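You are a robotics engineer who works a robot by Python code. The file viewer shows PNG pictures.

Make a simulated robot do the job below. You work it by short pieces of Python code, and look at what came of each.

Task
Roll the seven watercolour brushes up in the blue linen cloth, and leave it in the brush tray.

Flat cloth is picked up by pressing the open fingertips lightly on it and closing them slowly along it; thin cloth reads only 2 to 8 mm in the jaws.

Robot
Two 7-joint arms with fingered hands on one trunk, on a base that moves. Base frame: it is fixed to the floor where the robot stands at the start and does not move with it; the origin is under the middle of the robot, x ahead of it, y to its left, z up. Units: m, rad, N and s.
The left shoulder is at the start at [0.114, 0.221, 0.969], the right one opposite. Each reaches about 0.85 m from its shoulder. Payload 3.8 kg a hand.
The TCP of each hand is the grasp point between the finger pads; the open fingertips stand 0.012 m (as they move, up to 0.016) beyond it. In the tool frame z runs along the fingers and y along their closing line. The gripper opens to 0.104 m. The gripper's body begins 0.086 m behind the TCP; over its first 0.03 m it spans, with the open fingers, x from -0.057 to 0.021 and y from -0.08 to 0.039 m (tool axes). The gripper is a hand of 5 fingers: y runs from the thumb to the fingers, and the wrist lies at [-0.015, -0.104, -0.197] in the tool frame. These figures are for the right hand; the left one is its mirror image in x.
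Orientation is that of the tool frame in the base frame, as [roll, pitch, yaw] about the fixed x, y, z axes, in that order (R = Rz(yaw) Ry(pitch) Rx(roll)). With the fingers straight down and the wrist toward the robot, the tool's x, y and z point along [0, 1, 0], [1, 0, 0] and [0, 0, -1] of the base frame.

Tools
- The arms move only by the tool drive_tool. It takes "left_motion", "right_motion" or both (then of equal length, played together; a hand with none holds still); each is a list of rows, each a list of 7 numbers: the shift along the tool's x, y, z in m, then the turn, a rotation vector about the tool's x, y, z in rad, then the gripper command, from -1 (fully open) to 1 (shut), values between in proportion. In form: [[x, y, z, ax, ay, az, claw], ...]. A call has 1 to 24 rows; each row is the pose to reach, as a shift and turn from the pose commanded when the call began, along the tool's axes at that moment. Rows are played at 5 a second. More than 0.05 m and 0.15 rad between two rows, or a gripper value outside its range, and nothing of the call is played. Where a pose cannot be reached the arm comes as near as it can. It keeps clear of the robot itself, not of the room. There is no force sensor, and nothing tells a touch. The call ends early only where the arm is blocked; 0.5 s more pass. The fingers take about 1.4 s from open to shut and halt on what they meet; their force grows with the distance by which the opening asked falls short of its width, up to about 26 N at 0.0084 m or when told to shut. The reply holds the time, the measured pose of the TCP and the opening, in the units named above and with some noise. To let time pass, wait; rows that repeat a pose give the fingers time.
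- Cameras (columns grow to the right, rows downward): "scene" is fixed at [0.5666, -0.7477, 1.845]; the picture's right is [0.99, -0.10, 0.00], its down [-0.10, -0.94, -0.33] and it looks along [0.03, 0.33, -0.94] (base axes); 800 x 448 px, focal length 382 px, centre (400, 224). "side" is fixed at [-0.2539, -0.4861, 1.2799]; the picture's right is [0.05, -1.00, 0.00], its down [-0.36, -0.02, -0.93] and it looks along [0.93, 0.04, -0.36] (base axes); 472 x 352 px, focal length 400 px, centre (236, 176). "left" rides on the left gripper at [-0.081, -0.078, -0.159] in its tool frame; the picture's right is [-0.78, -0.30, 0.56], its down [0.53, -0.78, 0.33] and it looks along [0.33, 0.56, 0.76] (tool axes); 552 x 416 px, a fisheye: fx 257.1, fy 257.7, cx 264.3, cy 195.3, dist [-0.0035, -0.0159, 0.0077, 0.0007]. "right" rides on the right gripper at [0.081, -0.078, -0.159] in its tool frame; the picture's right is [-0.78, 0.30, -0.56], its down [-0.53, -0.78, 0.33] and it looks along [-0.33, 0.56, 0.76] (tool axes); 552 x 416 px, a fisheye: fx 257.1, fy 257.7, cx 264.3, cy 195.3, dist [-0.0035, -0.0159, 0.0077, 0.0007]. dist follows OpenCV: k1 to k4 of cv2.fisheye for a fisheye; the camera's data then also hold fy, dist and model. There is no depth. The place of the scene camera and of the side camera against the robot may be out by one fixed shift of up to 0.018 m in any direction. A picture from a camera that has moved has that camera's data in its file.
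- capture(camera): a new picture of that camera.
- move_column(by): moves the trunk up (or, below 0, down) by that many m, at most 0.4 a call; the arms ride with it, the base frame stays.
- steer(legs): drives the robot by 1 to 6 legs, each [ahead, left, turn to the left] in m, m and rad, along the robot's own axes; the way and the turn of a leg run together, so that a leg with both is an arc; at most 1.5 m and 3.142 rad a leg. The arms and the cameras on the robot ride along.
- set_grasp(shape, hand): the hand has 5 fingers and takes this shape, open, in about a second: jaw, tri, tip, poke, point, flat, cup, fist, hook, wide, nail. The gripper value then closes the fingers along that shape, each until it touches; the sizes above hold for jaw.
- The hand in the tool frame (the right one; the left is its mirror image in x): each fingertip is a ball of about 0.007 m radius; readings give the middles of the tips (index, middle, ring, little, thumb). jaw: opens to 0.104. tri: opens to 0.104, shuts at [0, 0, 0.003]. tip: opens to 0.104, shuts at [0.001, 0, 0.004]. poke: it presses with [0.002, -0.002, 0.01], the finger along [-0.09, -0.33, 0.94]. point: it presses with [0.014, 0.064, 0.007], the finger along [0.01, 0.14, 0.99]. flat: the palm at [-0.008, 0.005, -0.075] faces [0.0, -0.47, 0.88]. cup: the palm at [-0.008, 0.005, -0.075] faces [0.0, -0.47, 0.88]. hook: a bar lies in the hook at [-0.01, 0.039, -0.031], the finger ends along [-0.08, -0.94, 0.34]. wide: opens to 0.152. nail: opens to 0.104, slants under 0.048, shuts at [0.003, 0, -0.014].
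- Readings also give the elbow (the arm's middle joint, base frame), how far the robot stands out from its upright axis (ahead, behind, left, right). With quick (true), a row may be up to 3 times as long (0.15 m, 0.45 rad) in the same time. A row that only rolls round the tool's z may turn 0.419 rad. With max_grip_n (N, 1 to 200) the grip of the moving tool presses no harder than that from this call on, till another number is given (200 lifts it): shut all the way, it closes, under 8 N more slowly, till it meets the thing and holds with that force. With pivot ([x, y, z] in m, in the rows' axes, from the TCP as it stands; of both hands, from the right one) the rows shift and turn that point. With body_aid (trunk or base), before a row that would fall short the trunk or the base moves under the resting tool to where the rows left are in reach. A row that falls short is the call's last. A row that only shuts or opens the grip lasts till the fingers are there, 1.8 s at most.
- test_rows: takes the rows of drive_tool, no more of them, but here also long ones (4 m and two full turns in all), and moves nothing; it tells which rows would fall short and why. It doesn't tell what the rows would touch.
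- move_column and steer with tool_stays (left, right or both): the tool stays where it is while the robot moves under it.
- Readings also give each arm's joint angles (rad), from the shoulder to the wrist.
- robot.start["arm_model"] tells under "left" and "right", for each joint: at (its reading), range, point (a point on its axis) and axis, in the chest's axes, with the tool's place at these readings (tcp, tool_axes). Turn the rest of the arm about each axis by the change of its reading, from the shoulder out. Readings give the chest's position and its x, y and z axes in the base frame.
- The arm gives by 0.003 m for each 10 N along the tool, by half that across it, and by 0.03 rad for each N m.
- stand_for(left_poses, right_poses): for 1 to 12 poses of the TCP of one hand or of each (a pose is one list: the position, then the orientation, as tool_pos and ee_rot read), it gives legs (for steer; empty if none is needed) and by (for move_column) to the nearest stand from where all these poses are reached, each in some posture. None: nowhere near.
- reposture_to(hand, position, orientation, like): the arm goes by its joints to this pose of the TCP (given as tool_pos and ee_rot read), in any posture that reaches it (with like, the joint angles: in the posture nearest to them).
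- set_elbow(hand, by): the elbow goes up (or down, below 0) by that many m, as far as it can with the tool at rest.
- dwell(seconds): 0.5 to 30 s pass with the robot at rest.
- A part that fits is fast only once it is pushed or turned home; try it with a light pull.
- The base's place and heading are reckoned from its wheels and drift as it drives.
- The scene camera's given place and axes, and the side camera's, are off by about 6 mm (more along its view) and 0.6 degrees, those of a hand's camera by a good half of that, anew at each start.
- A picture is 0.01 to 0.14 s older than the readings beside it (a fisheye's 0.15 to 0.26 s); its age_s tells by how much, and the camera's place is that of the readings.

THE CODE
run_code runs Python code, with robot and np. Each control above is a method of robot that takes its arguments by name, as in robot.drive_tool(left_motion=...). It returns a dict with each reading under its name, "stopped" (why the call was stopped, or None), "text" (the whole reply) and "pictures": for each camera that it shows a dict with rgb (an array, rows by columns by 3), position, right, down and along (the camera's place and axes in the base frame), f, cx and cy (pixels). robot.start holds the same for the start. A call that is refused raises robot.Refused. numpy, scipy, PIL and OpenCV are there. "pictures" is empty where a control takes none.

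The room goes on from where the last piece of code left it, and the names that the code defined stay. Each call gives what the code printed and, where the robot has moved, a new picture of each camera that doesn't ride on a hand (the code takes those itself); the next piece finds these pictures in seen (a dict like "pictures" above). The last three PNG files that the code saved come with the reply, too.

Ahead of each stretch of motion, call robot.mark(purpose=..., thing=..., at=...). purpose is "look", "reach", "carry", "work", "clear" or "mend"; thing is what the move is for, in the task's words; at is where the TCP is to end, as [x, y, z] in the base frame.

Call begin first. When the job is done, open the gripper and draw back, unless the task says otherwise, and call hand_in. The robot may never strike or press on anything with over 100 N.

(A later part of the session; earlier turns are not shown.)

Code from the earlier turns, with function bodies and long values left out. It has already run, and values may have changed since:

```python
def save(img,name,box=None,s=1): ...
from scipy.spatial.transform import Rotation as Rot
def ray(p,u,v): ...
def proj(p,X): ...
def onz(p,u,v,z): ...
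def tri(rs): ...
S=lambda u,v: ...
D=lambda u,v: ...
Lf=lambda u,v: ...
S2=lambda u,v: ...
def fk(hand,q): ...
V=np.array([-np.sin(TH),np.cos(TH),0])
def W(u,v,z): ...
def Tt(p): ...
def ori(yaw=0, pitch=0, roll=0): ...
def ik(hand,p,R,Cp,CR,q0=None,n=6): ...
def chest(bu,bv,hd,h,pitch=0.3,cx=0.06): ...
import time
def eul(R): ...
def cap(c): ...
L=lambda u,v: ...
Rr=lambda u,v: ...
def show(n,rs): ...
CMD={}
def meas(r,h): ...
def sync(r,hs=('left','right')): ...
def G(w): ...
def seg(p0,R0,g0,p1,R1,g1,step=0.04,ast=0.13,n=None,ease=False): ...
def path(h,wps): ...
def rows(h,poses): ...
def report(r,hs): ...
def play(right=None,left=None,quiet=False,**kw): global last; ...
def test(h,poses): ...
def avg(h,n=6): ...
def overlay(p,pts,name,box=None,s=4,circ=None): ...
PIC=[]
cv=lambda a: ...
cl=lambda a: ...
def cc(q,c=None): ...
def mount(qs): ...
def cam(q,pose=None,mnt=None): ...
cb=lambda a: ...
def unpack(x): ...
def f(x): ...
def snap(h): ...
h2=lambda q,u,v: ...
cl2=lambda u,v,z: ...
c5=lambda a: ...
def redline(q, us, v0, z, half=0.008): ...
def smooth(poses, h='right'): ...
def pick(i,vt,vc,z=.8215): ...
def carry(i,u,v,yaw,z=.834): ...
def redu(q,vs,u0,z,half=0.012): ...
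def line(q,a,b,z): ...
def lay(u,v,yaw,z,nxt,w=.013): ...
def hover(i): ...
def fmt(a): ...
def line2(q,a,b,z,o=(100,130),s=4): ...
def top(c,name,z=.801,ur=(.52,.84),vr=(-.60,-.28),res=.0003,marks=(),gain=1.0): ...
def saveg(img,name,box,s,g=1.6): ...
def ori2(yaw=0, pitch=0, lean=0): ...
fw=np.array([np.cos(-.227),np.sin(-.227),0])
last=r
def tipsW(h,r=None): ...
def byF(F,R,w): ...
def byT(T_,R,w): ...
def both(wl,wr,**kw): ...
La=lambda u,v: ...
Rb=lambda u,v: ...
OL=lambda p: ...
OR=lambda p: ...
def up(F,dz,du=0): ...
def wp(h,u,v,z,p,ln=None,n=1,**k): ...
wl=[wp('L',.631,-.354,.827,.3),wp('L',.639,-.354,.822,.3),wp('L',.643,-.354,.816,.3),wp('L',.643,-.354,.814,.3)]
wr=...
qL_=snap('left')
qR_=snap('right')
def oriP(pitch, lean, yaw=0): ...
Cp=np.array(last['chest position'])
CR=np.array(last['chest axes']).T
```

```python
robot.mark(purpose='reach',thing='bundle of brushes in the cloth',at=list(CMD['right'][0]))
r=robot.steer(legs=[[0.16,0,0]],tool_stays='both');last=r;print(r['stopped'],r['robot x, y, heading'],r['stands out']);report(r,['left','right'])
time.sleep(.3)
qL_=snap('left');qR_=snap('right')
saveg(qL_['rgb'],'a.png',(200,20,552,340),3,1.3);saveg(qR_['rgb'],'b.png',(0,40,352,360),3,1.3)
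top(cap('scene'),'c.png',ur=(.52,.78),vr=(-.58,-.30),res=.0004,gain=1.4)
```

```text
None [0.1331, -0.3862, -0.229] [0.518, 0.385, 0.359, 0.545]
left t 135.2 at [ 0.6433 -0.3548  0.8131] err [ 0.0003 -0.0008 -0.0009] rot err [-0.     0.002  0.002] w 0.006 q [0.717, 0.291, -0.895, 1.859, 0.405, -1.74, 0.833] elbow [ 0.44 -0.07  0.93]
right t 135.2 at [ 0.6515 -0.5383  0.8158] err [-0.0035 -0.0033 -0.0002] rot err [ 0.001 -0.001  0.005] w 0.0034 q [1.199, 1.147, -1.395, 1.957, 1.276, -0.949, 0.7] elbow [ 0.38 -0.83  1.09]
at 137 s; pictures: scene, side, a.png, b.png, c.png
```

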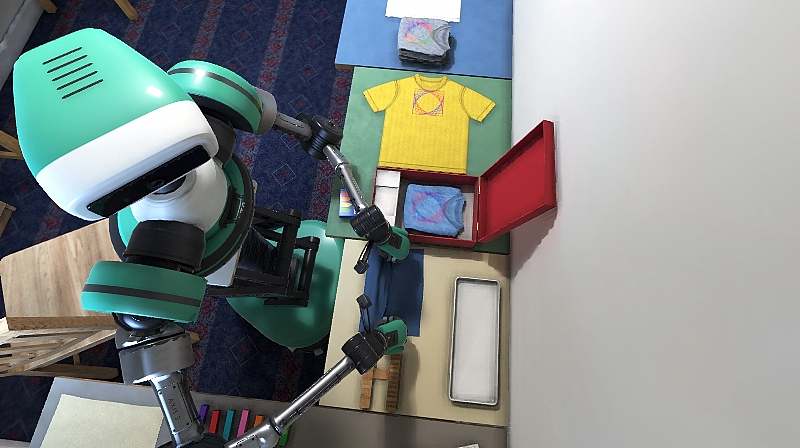

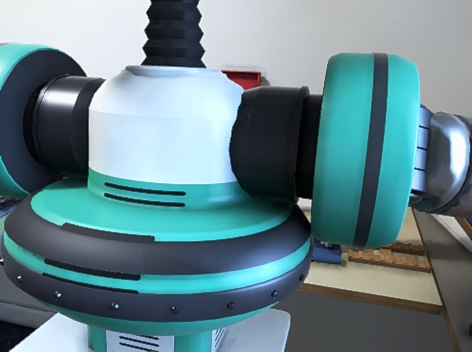

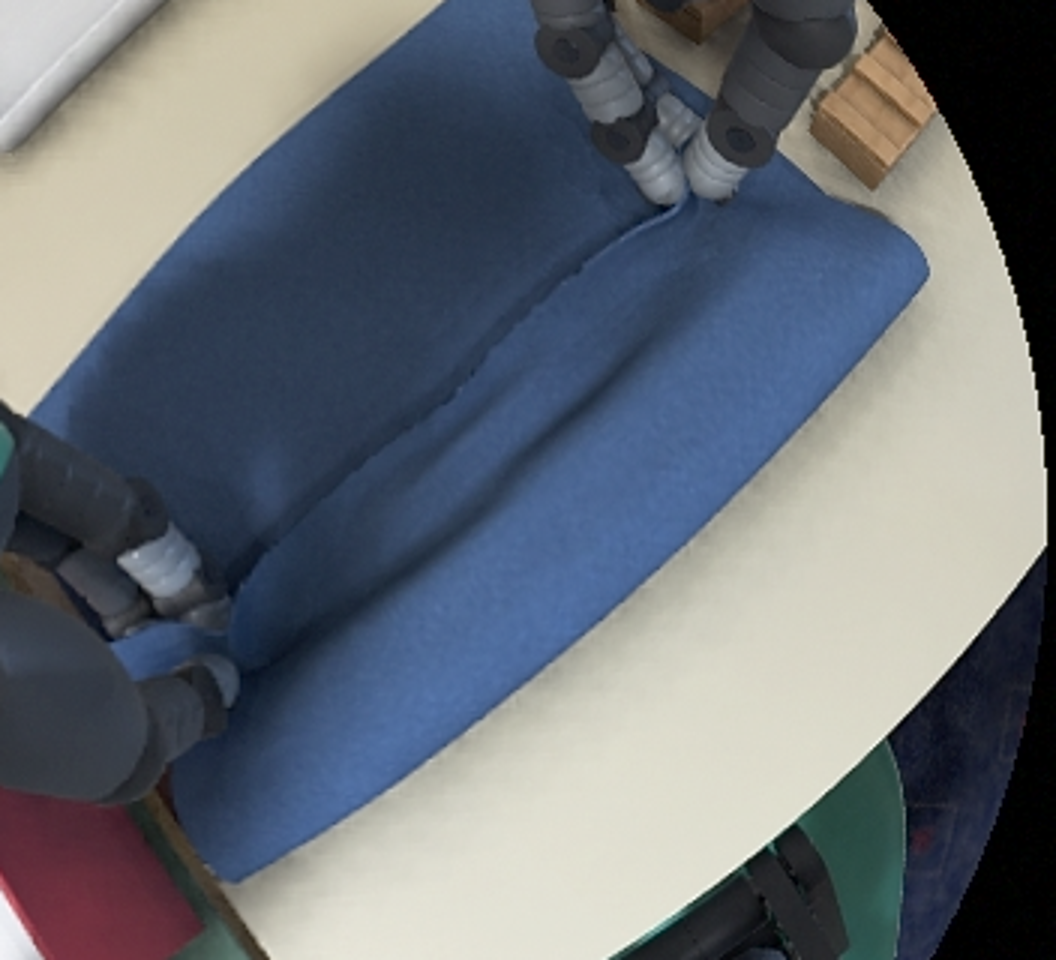

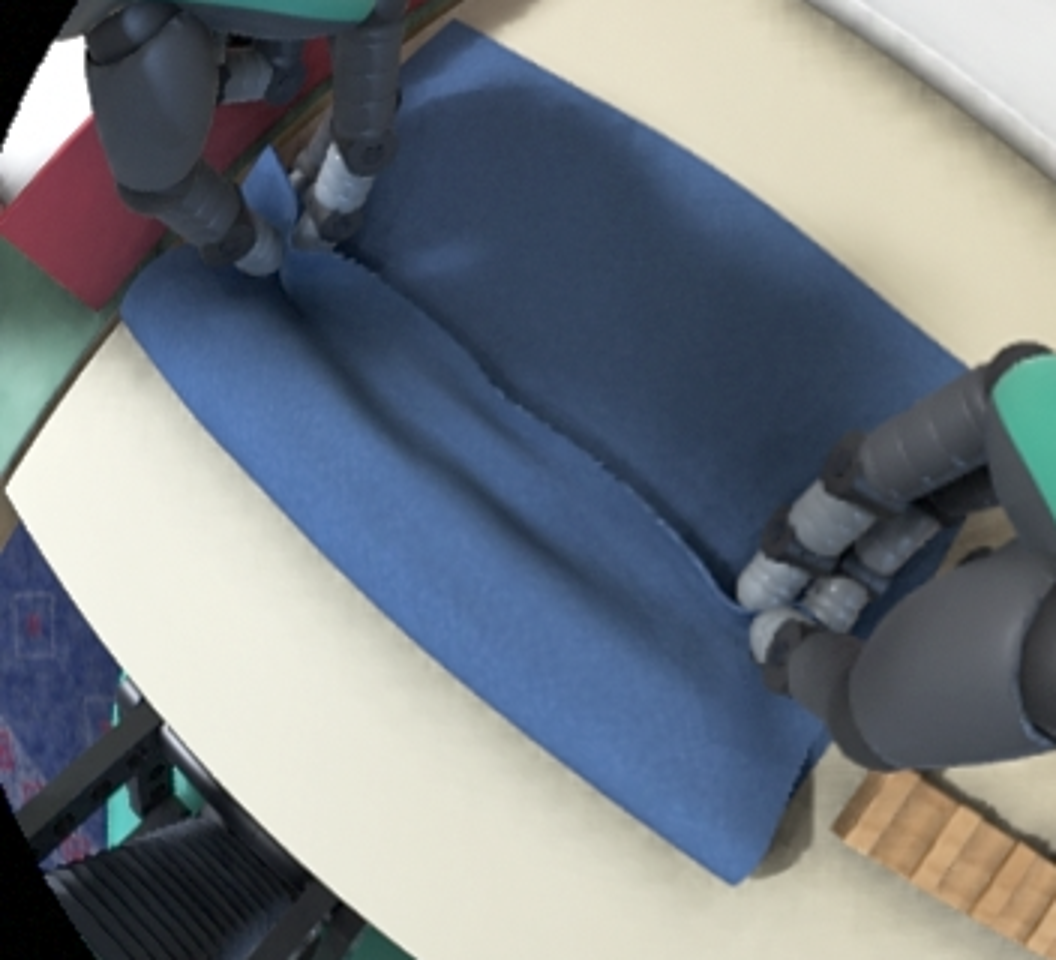

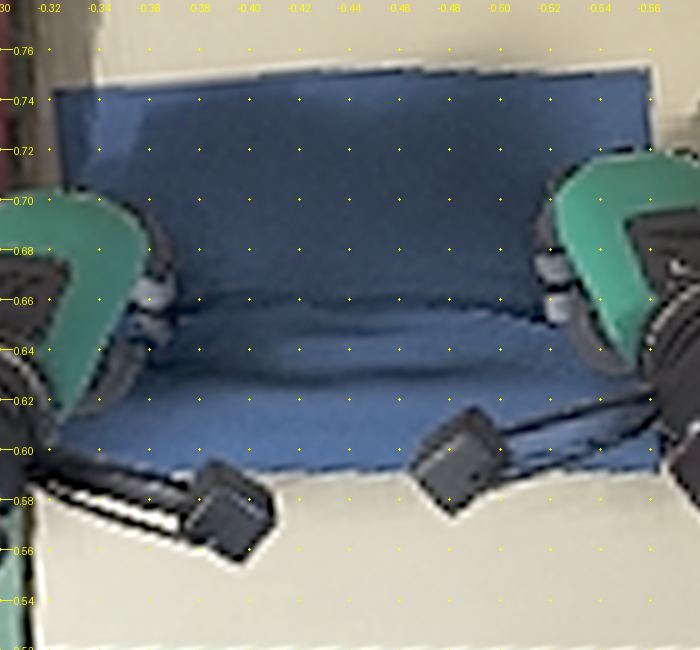

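```python
robot.mark(purpose='reach',thing='bundle of brushes in the cloth',at=list(W(.612,-.485,.815)))
wr=[dict(byT((.653,-.535,.819),ori2(.15,.2,.28),.012),n=2),dict(byT((.652,-.533,.832),ori2(.13,.12,.29),.024),n=1),dict(p=W(.640,-.515,.846),R=ori2(.08,.05,.31),g=G(.045),n=1),dict(p=W(.616,-.487,.843),R=oriP(0,.33),g=G(.062),n=2)]
r=play(smooth(path('right',wr)))
time.sleep(.5)
qL_=snap('left');qR_=snap('right')
saveg(qL_['rgb'],'a.png',(200,20,552,340),3,1.3);saveg(qR_['rgb'],'b.png',(0,40,352,360),3,1.3)
top(cap('scene'),'c.png',ur=(.52,.78),vr=(-.58,-.30),res=.0004,gain=1.4)
```

```text
right t 138.7 at [ 0.6125 -0.491   0.8421] err [-0.0035 -0.004  -0.0009] rot err [ 0.    -0.005  0.004] w 0.0559 q [1.023, 1.265, -1.363, 2.377, 0.55, -0.916, 1.454] elbow [ 0.34 -0.84  1.09]
at 140 s; pictures: scene, side, a.png, b.png, c.png
```

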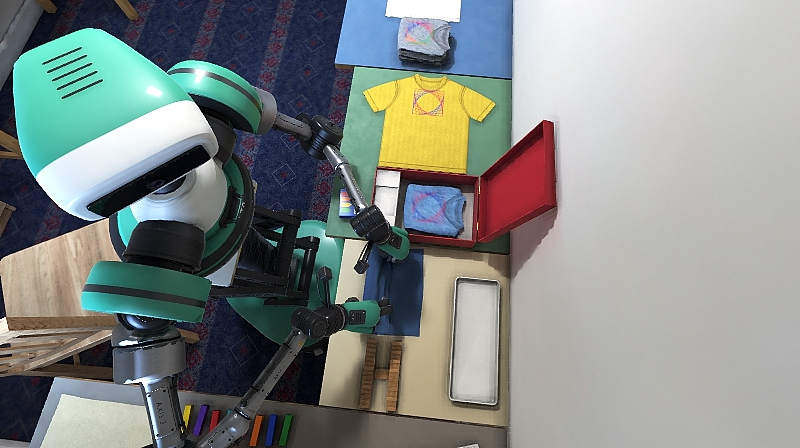

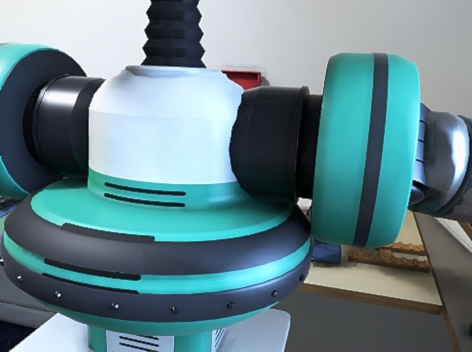

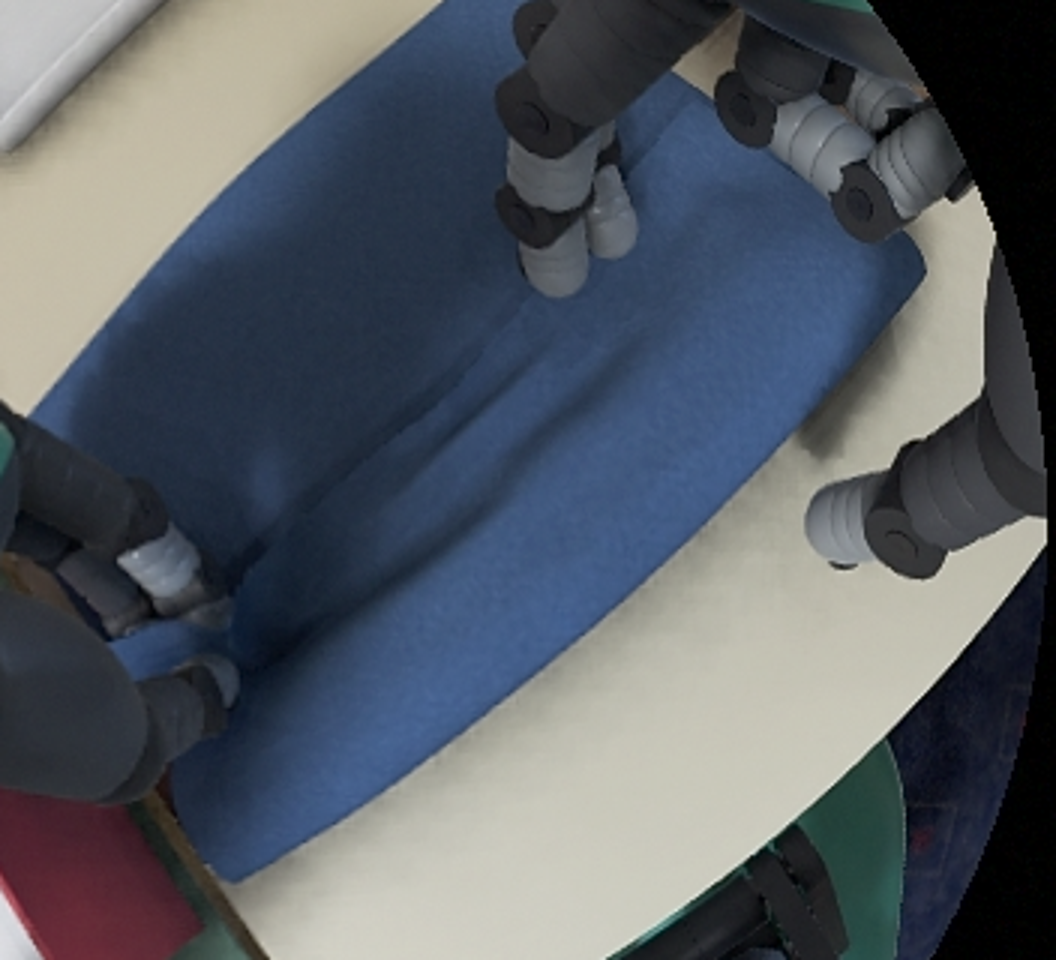

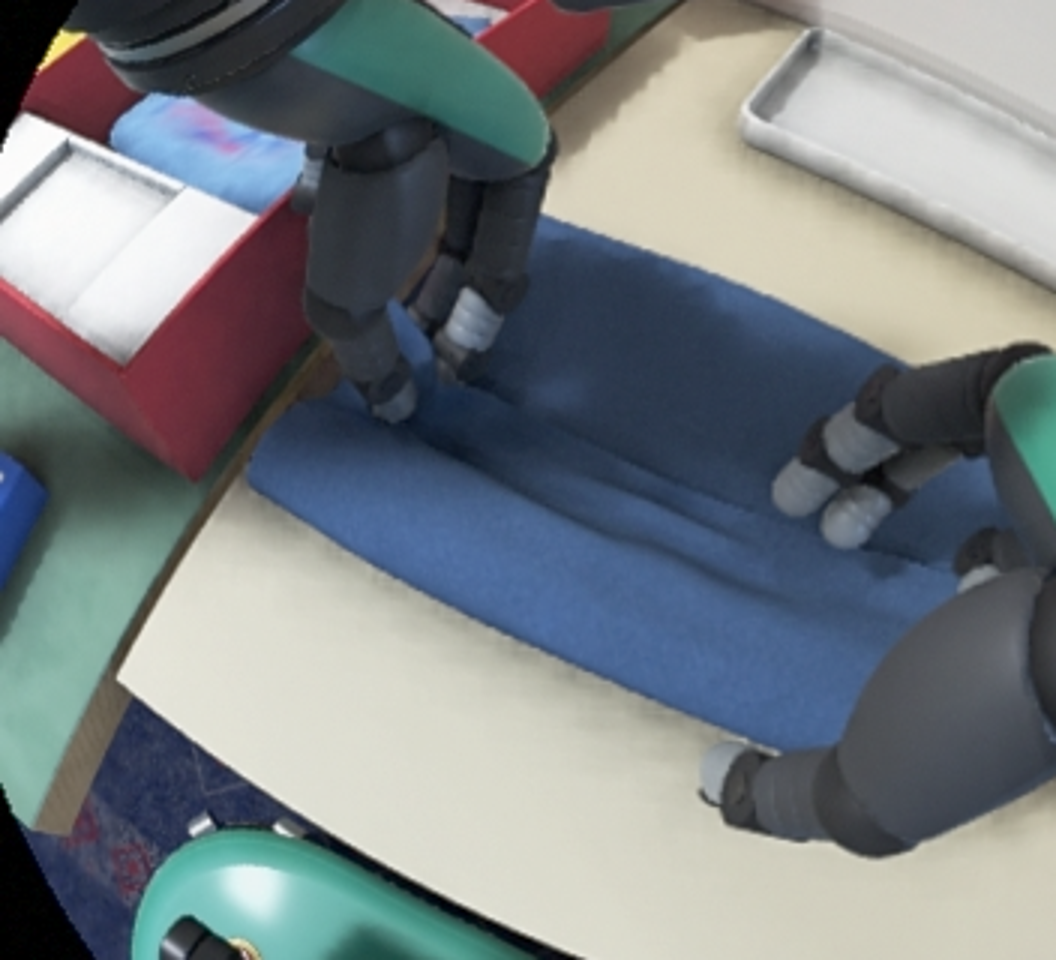

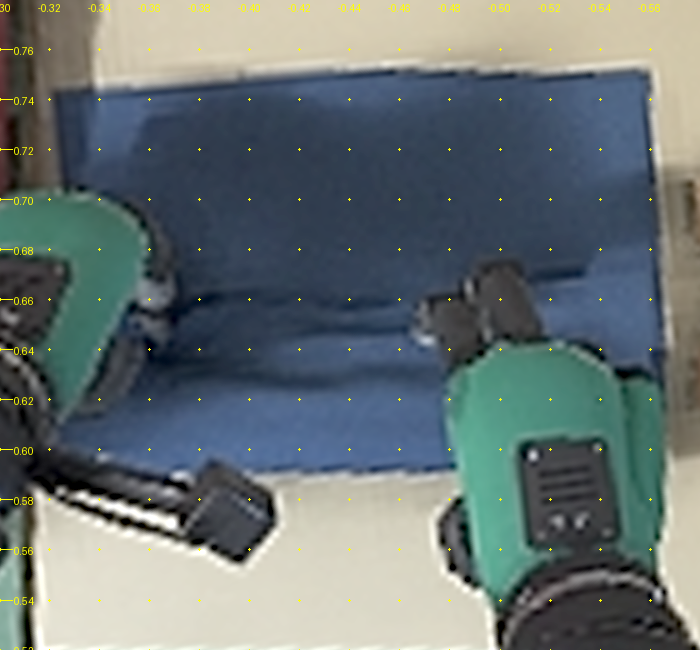

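```python
def onv(r_,v):
    o,d=r_;return Tt(o+d*(v-o@V)/(d@V))
La=lambda u,v:ray(cam(qL_),200+u/3-.5,20+v/3-.5);Rb=lambda u,v:ray(cam(qR_),u/3-.5,40+v/3-.5)
Ls=lambda u,v:ray(cam(PIC[-4]),200+u/3-.5,20+v/3-.5);Rs=lambda u,v:ray(cam(PIC[-3]),u/3-.5,40+v/3-.5)
print(Tt(cam(qL_)['position']),Tt(cam(qR_)['position']),Tt(cam(PIC[-3])['position']))
def tang(r_):
    o,d=r_;o=Tt(o);d=Tt(d);return [(z,round(o[0]+d[0]*(z-o[2])/d[2],4),round(o[1]+d[1]*(z-o[2])/d[2],3)) for z in (.80,.81,.82,.83)]
print('back L',tang(La(600,620)));print('back R',tang(Rb(500,632)));print('back R0',tang(Rs(400,660)))
print('front L',tang(La(505,472)));print('front R',tang(Rb(640,543)));print('front R0',tang(Rs(450,478)))
print('edge L',tang(La(425,408)));print('edge R',tang(Rb(640,462)))
print('left end',[onv(Rb(*a),-.325) for a in [(250,480),(252,455),(268,425),(300,403)]])
top(cam(qL_),'a.png',ur=(.56,.70),vr=(-.58,-.30),res=.00025,gain=1.5)
top(cam(qR_),'b.png',ur=(.56,.70),vr=(-.58,-.30),res=.00025,gain=1.5)
```

```text
[ 0.6037 -0.43    0.9889] [ 0.542  -0.4607  1.0188] [ 0.6266 -0.508   1.0045]
back L [(0.8, np.float64(0.5918), np.float64(-0.436)), (0.81, np.float64(0.5924), np.float64(-0.436)), (0.82, np.float64(0.593), np.float64(-0.436)), (0.83, np.float64(0.5937), np.float64(-0.435))]
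back R [(0.8, np.float64(0.5956), np.float64(-0.415)), (0.81, np.float64(0.5932), np.float64(-0.418)), (0.82, np.float64(0.5907), np.float64(-0.42)), (0.83, np.float64(0.5883), np.float64(-0.422))]
back R0 [(0.8, np.float64(0.5851), np.float64(-0.461)), (0.81, np.float64(0.5872), np.float64(-0.463)), (0.82, np.float64(0.5892), np.float64(-0.466)), (0.83, np.float64(0.5912), np.float64(-0.468))]
front L [(0.8, np.float64(0.6339), np.float64(-0.442)), (0.81, np.float64(0.6323), np.float64(-0.441)), (0.82, np.float64(0.6307), np.float64(-0.44)), (0.83, np.float64(0.6291), np.float64(-0.44))]
front R [(0.8, np.float64(0.6402), np.float64(-0.442)), (0.81, np.float64(0.6357), np.float64(-0.443)), (0.82, np.float64(0.6312), np.float64(-0.443)), (0.83, np.float64(0.6267), np.float64(-0.444))]
front R0 [(0.8, np.float64(0.6318), np.float64(-0.441)), (0.81, np.float64(0.6315), np.float64(-0.444)), (0.82, np.float64(0.6313), np.float64(-0.447)), (0.83, np.float64(0.631), np.float64(-0.451))]
edge L [(0.8, np.float64(0.6596), np.float64(-0.437)), (0.81, np.float64(0.6566), np.float64(-0.437)), (0.82, np.float64(0.6537), np.float64(-0.437)), (0.83, np.float64(0.6507), np.float64(-0.436))]
edge R [(0.8, np.float64(0.6666), np.float64(-0.43)), (0.81, np.float64(0.6609), np.float64(-0.431)), (0.82, np.float64(0.6552), np.float64(-0.433)), (0.83, np.float64(0.6495), np.float64(-0.434))]
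left end [array([ 0.5963, -0.325 ,  0.8144]), array([ 0.6014, -0.325 ,  0.8215]), array([ 0.6113, -0.325 ,  0.8239]), array([ 0.6256, -0.325 ,  0.8166])]
at 140 s; pictures: a.png, b.png
```

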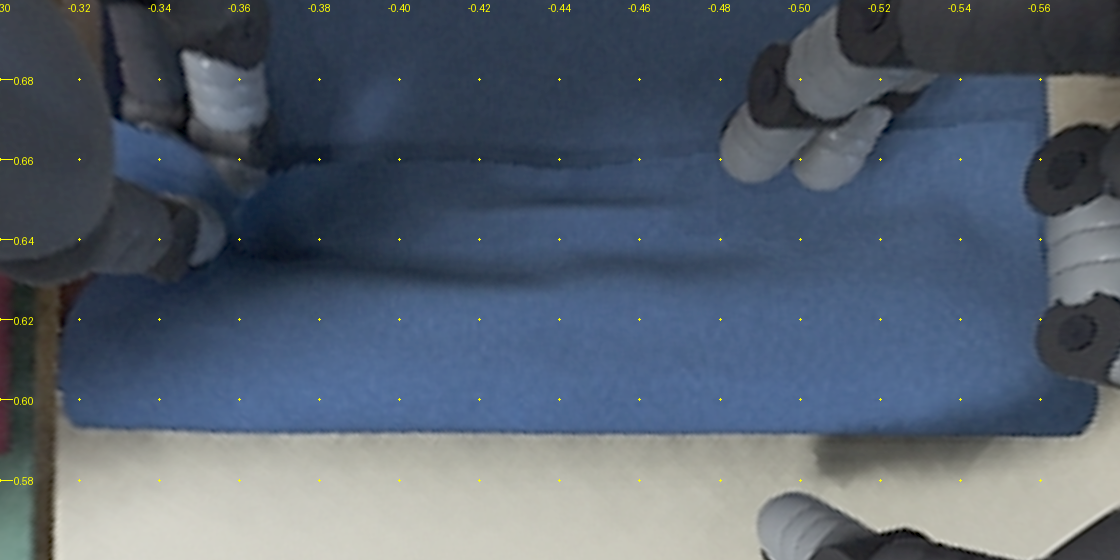

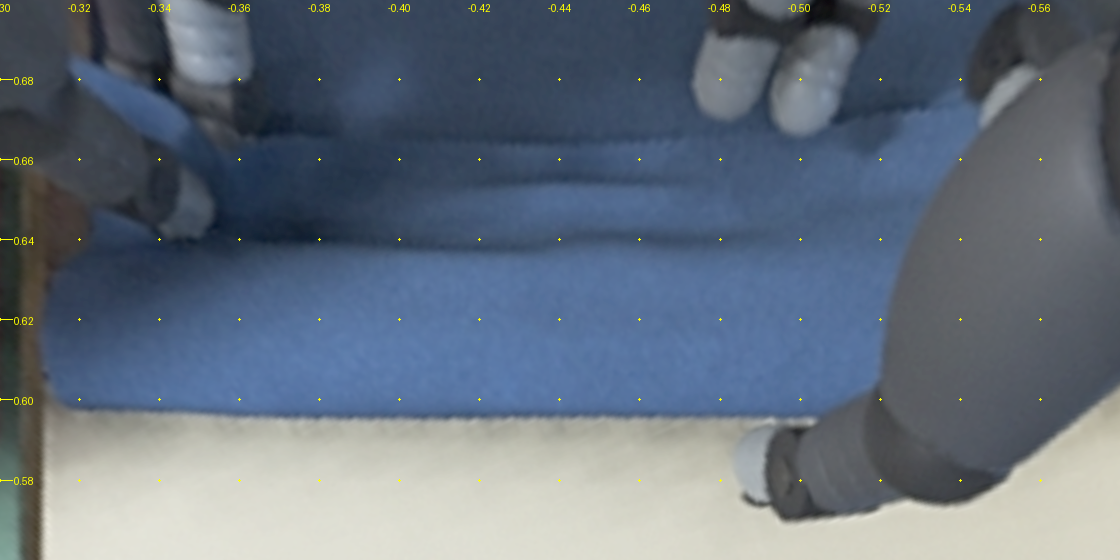

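```python
VL,VR=-.379,-.486
PL=lambda p:oriP(p,-.33);PR=lambda p:oriP(p,.33)
wl=[dict(byT((.640,-.354,.817),ori2(-.15,.2,0),.012),n=2),dict(byT((.643,-.355,.830),ori2(-.14,.15,0),.022),n=1),dict(p=W(.645,-.362,.850),R=ori2(-.1,.15,-.1),g=G(.04),n=1),dict(byF((.645,VL,.850),PL(.15),.06),n=2),dict(byF((.637,VL,.838),PL(.15),.06),n=1),dict(byF((.636,VL,.836),PL(.15),.06),n=1)]
wr=[dict(n=4),dict(byF((.645,VR,.846),PR(.15),.06),n=2),dict(byF((.637,VR,.838),PR(.15),.06),n=1),dict(byF((.636,VR,.836),PR(.15),.06),n=1)]
r=both(wl,wr)
def look(g=1.35,box=(.54,.78)):
    global qL_,qR_
    time.sleep(.4)
    qL_=snap('left');qR_=snap('right')
    saveg(qL_['rgb'],'a.png',(200,20,552,340),3,g);saveg(qR_['rgb'],'b.png',(0,40,352,360),3,g)
    top(cap('scene'),'c.png',ur=box,vr=(-.58,-.30),res=.0004,gain=1.4)
look()
```

```text
right t 146.3 at [ 0.5962 -0.4902  0.8437] err [-0.0038 -0.003  -0.0013] rot err [0.003 0.002 0.004] w 0.0603 q [1.07, 1.255, -1.342, 2.356, 0.799, -0.983, 1.356] elbow [ 0.34 -0.84  1.09]
left t 146.3 at [ 0.6006 -0.3797  0.8456] err [ 0.0006 -0.0019  0.0006] rot err [ 0.001 -0.001  0.008] w 0.0588 q [0.459, 0.372, -0.81, 2.197, 0.265, -1.59, 1.127] elbow [ 0.37 -0.04  0.9 ]
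left tips [[0.6355, -0.3862, 0.839], [0.6352, -0.3708, 0.8329], [0.5616, -0.3779, 0.8483]] [[-0.0077, 0.0361, 0.0033], [0.0088, 0.0367, 0.004], [0.0007, -0.0384, 0.0024]]
right tips [[0.6372, -0.4768, 0.8386], [0.6352, -0.4931, 0.8336], [0.5621, -0.4863, 0.8483]] [[0.0096, 0.0378, 0.0041], [-0.0075, 0.0366, 0.0038], [0.0001, -0.0379, 0.0025]]
at 146 s; pictures: scene, side, a.png, b.png, c.png
```

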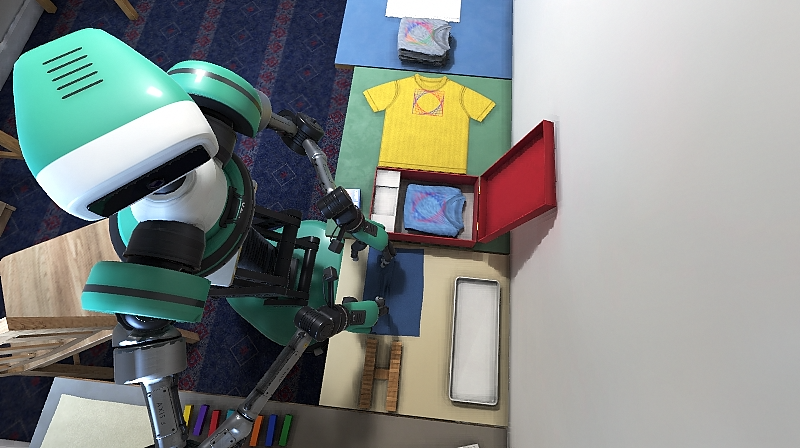

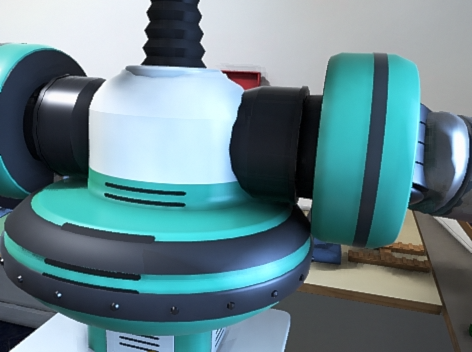

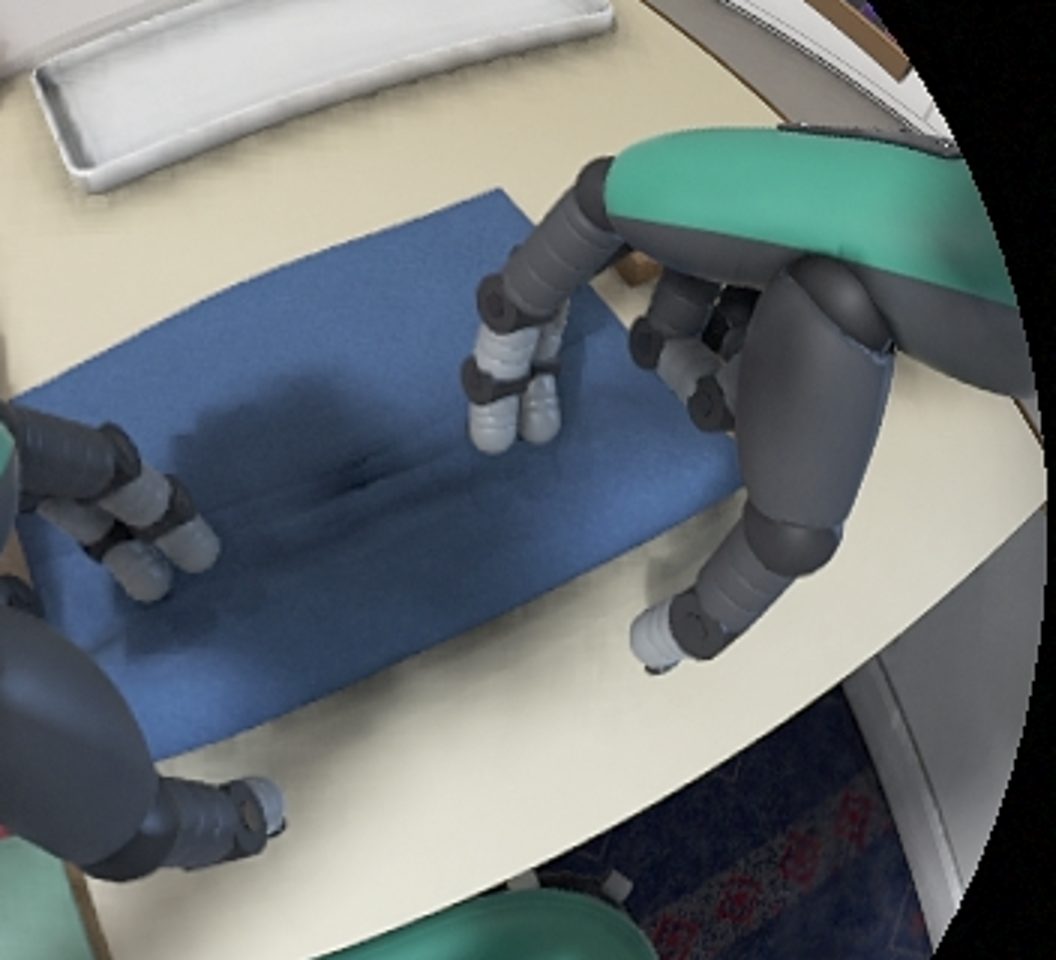

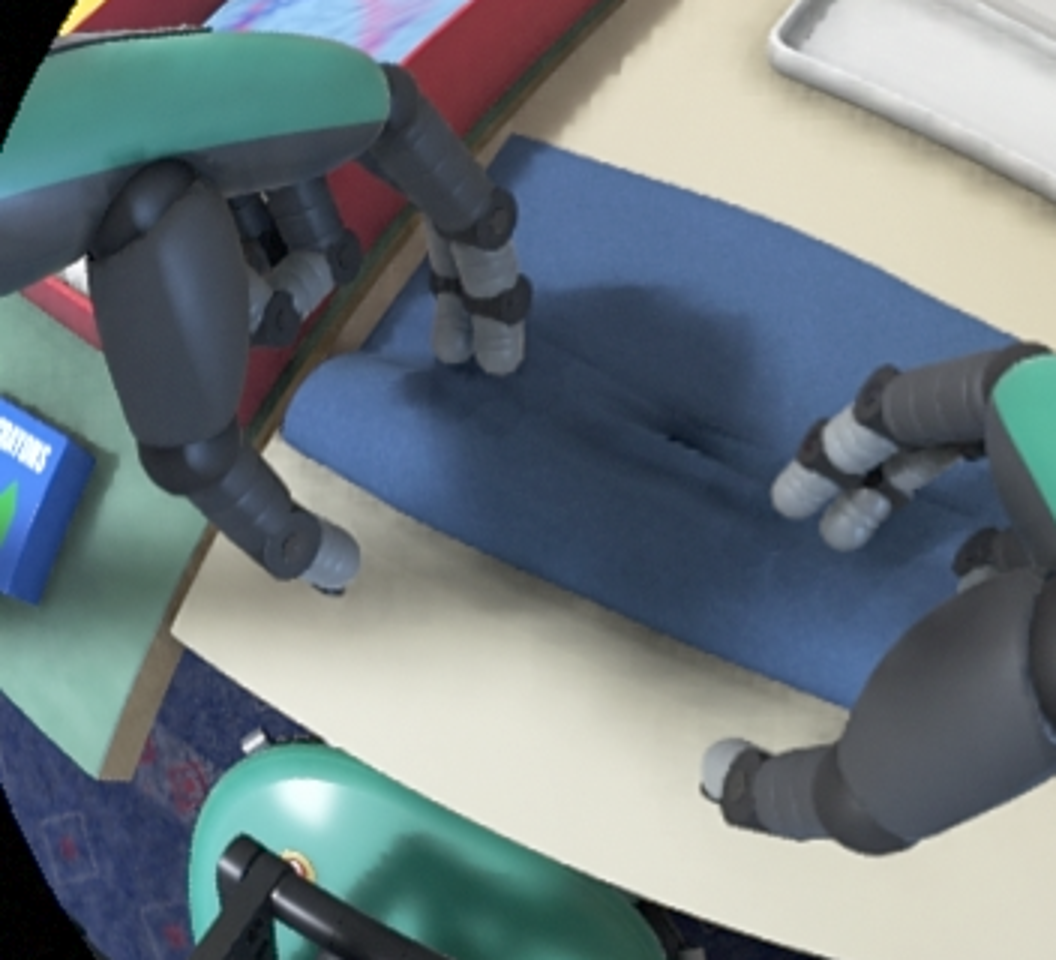

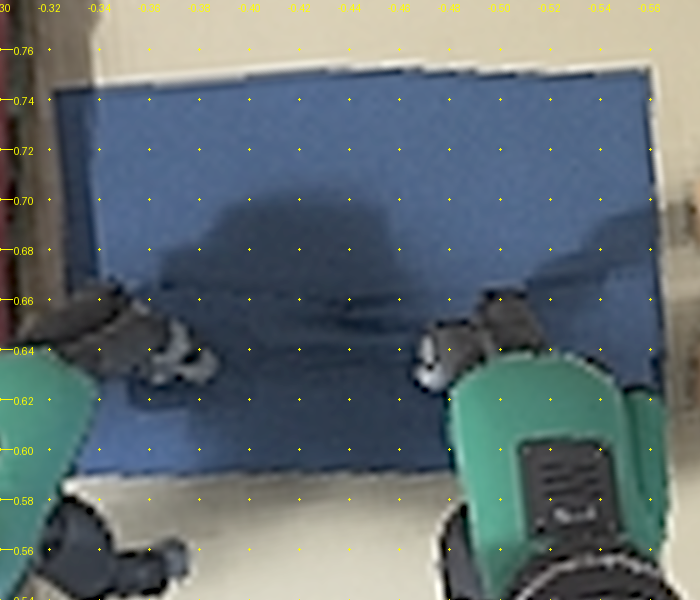

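```python
robot.mark(purpose='work',thing='tuck the cloth round the brushes',at=list(W(.58,VR,.838)))
def two(Fs,**kw):
    # Fs: (u,z,pitch,w,n) for the fingers' middle, same for both hands unless du given
    wl=[dict(byF((f[0]+kw.get('dl',0),VL,f[1]),PL(f[2]),f[3]),n=f[4]) for f in Fs]
    wr=[dict(byF((f[0]+kw.get('dr',0),VR,f[1]),PR(f[2]),f[3]),n=f[4]) for f in Fs]
    return both(wl,wr,**{k:v for k,v in kw.items() if k not in('dl','dr')})
r=two([(.632,.826,.15,.06,2),(.626,.8275,.15,.06,1),(.613,.8285,.15,.06,3)])
look()
```

```text
right t 148.0 at [ 0.5726 -0.4906  0.8391] err [-0.0044 -0.0034  0.0016] rot err [0.003 0.002 0.004] w 0.0603 q [1.026, 1.299, -1.354, 2.424, 0.728, -0.974, 1.407] elbow [ 0.33 -0.85  1.1 ]
left t 148.0 at [ 0.5764 -0.3784  0.8372] err [-0.0006 -0.0006 -0.0003] rot err [0.001 0.001 0.01 ] w 0.06 q [0.414, 0.407, -0.85, 2.26, 0.225, -1.588, 1.168] elbow [ 0.36 -0.04  0.9 ]
left tips [[0.6125, -0.3862, 0.8315], [0.6112, -0.37, 0.8258], [0.5386, -0.3779, 0.8408]] [[-0.0077, 0.0361, 0.0033], [0.0095, 0.0356, 0.0036], [0.0007, -0.0384, 0.0024]]
right tips [[0.6142, -0.4768, 0.8311], [0.6124, -0.4935, 0.8258], [0.5391, -0.4863, 0.8408]] [[0.0096, 0.0378, 0.0041], [-0.008, 0.0368, 0.0039], [0.0001, -0.0379, 0.0025]]
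at 148 s; pictures: scene, side, a.png, b.png, c.png
```

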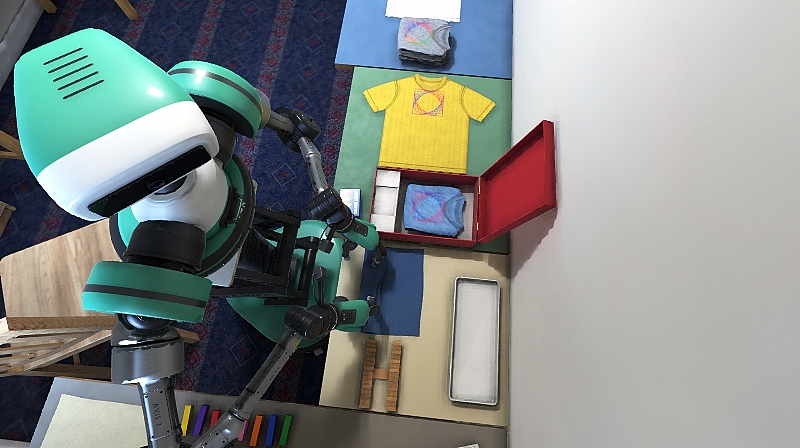

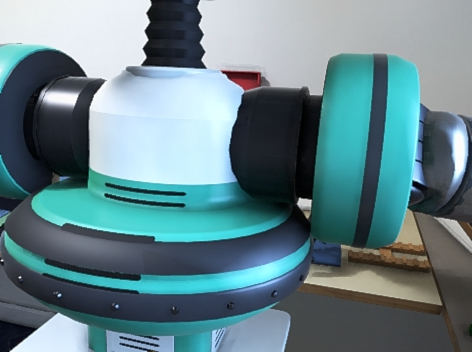

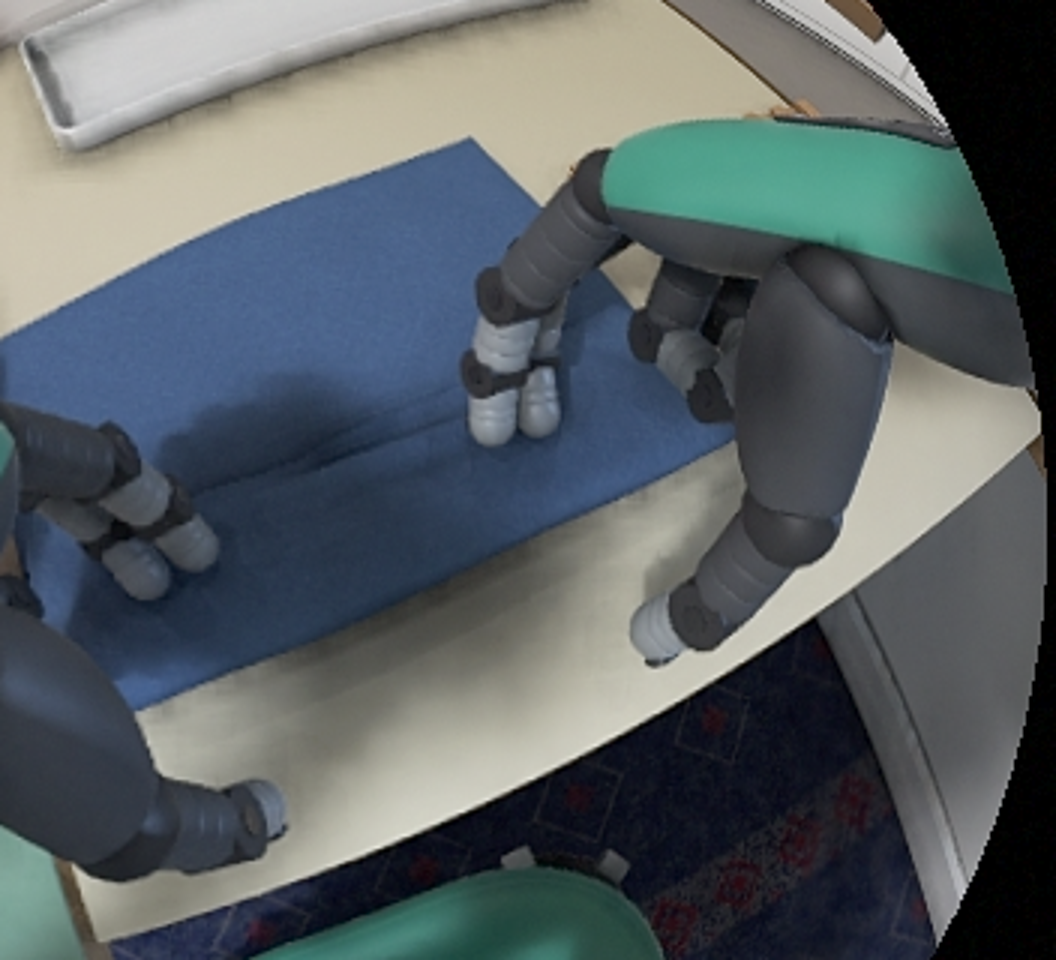

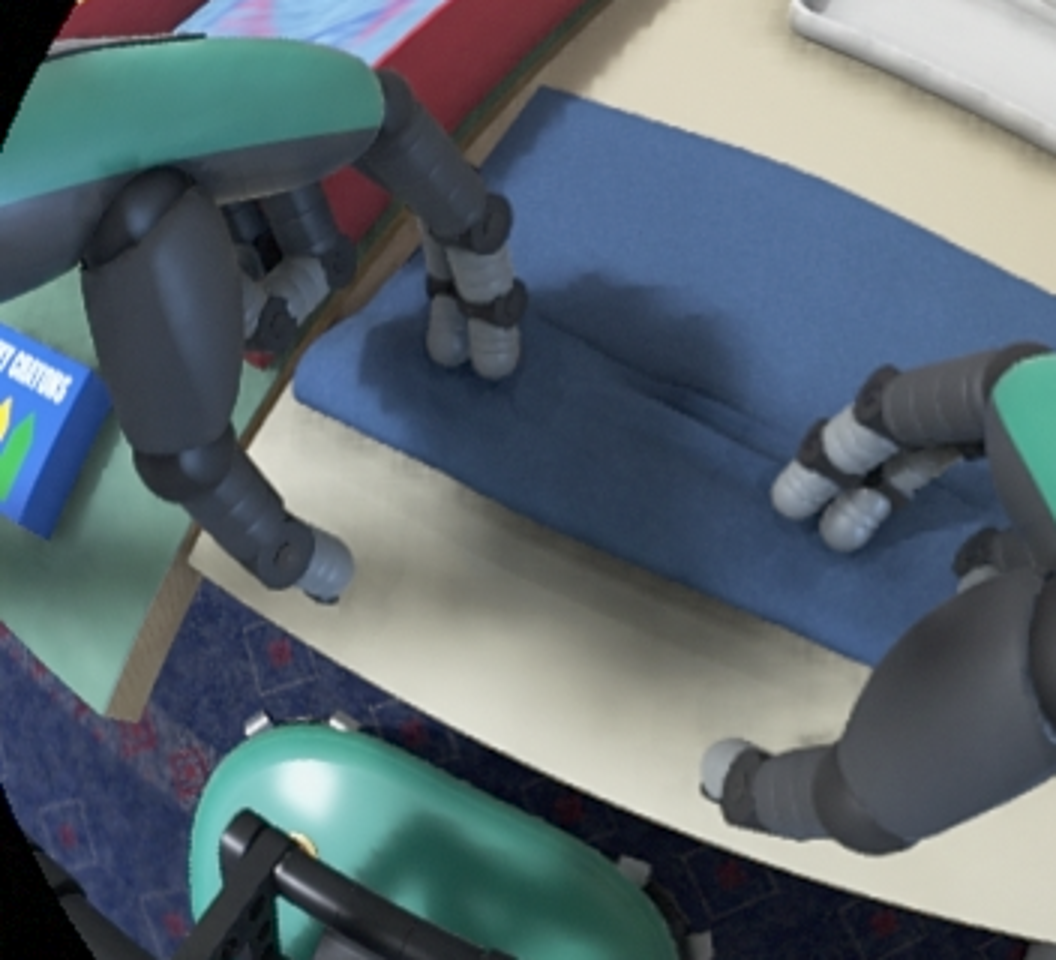

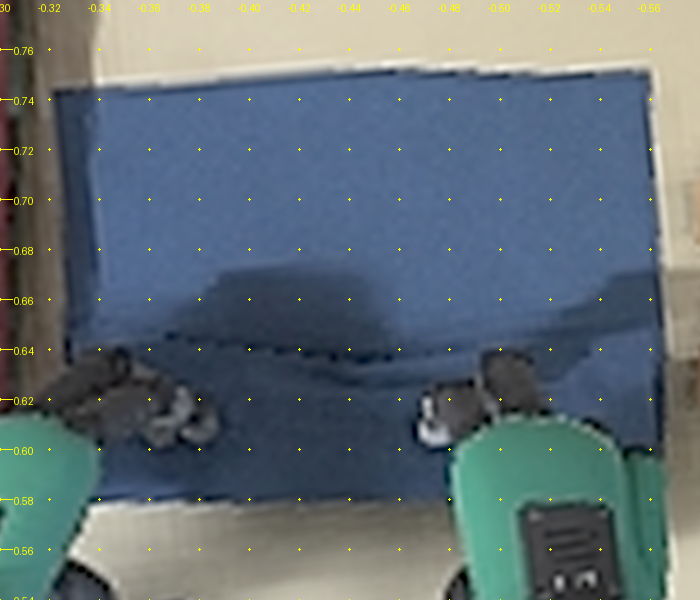

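```python
r=two([(.617,.838,.13,.06,1),(.640,.836,.07,.066,1),(.649,.824,.0,.069,1),(.649,.8135,-.02,.069,2),(.648,.8122,-.02,.069,1),(.636,.8122,-.02,.034,5)],max_grip_n=6)
look()
```

```text
right t 150.7 at [ 0.6076 -0.4917  0.8155] err [-0.0043 -0.0045  0.0003] rot err [-0.002 -0.001  0.003] w 0.0369 q [0.965, 1.257, -1.41, 2.346, 0.405, -0.855, 1.517] elbow [ 0.34 -0.84  1.08]
left t 150.7 at [ 0.6116 -0.379   0.8157] err [-0.0003 -0.0012  0.0005] rot err [ 0.007 -0.002  0.005] w 0.0369 q [0.391, 0.445, -0.892, 2.183, 0.068, -1.374, 1.168] elbow [ 0.35 -0.02  0.9 ]
left tips [[0.6363, -0.3883, 0.8149], [0.6381, -0.3716, 0.8098], [0.5846, -0.38, 0.8122]] [[-0.0097, 0.0244, 0.0042], [0.0078, 0.0261, 0.0036], [-0.0013, -0.0274, 0.0031]]
right tips [[0.6373, -0.478, 0.8148], [0.6372, -0.4944, 0.8096], [0.5854, -0.486, 0.8114]] [[0.0084, 0.0254, 0.0039], [-0.0088, 0.0251, 0.0035], [0.0001, -0.0266, 0.0035]]
at 151 s; pictures: scene, side, a.png, b.png, c.png
```

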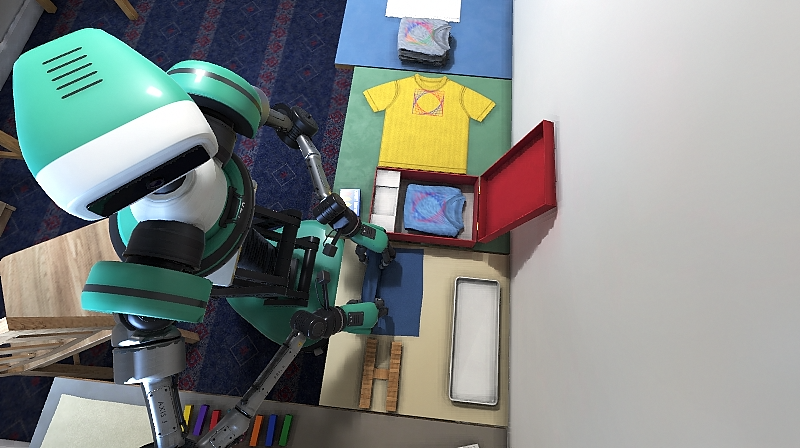

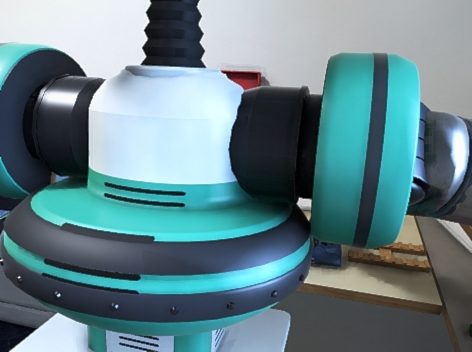

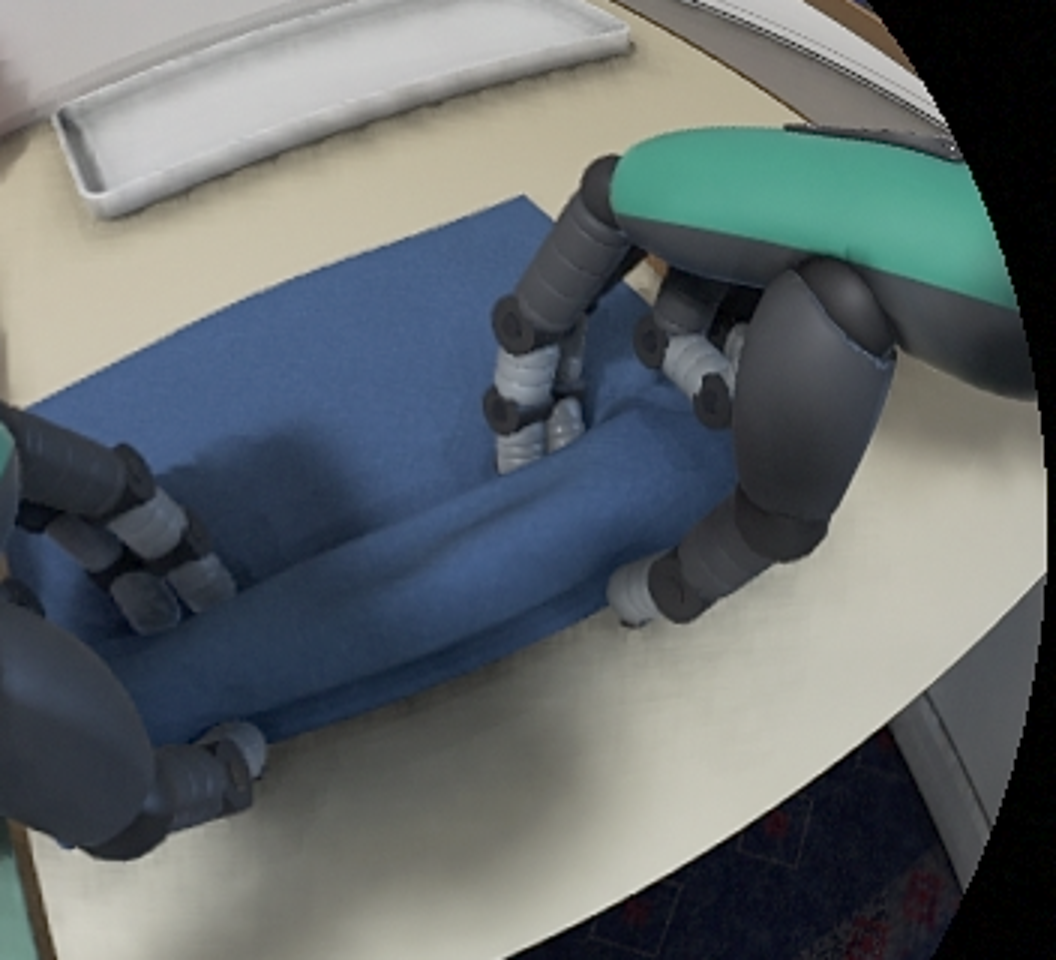

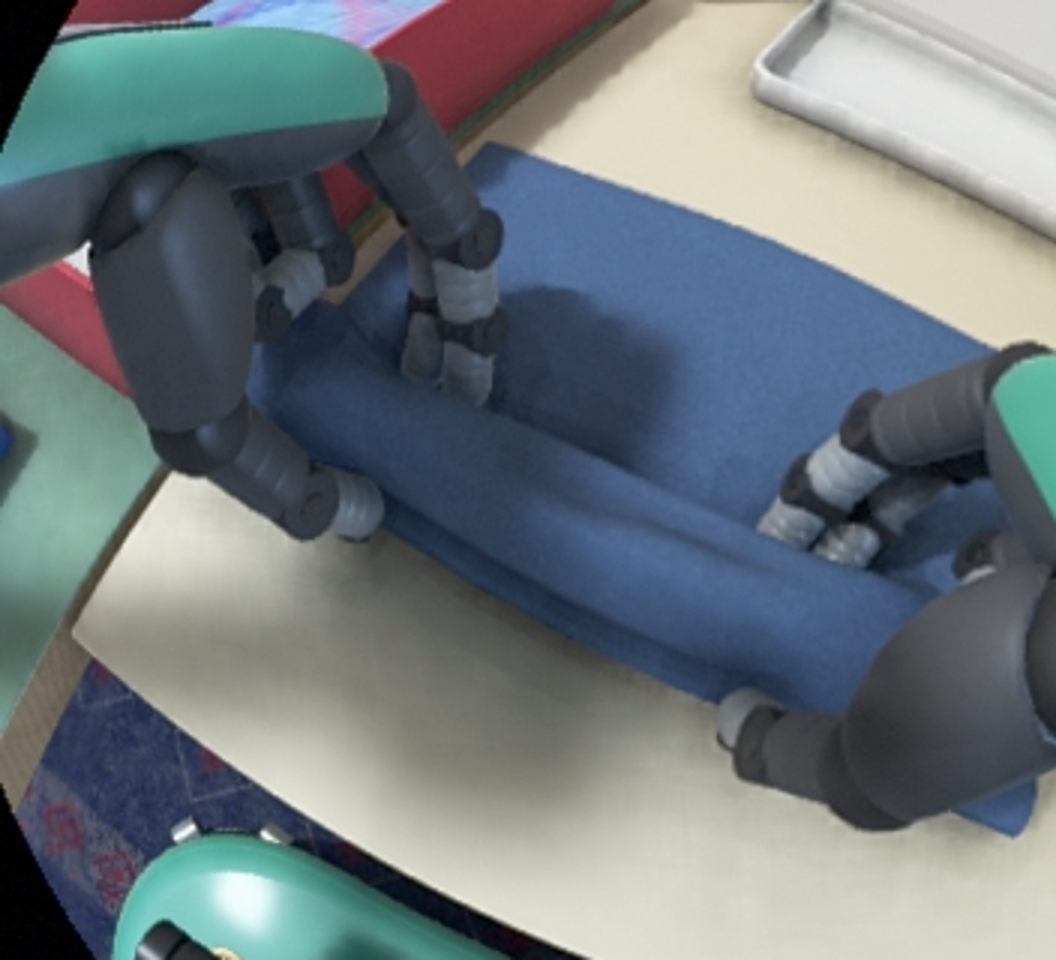

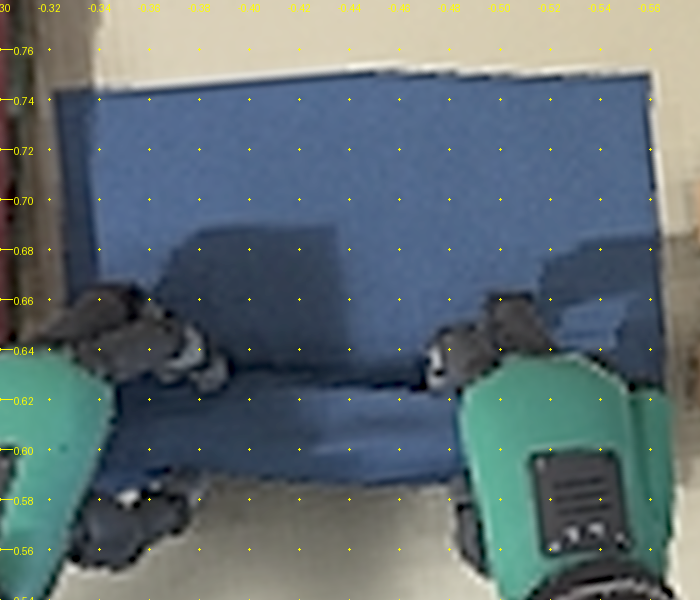

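```python
import inspect
print(CMD)
look()
```

```text
{'left': [array([ 0.5212, -0.4955,  0.8152]), array([[ 0.2008,  0.9785, -0.0481],
       [ 0.9245, -0.2055, -0.321 ],
       [-0.324 ,  0.02  , -0.9459]]), 0.34615384615384603], 'right': [array([ 0.4987, -0.6026,  0.8152]), array([[ 0.1881,  0.9785,  0.0851],
       [ 0.9272, -0.2055,  0.3132],
       [ 0.324 ,  0.02  , -0.9459]]), 0.34615384615384603]}
at 151 s; pictures: a.png, b.png, c.png
```

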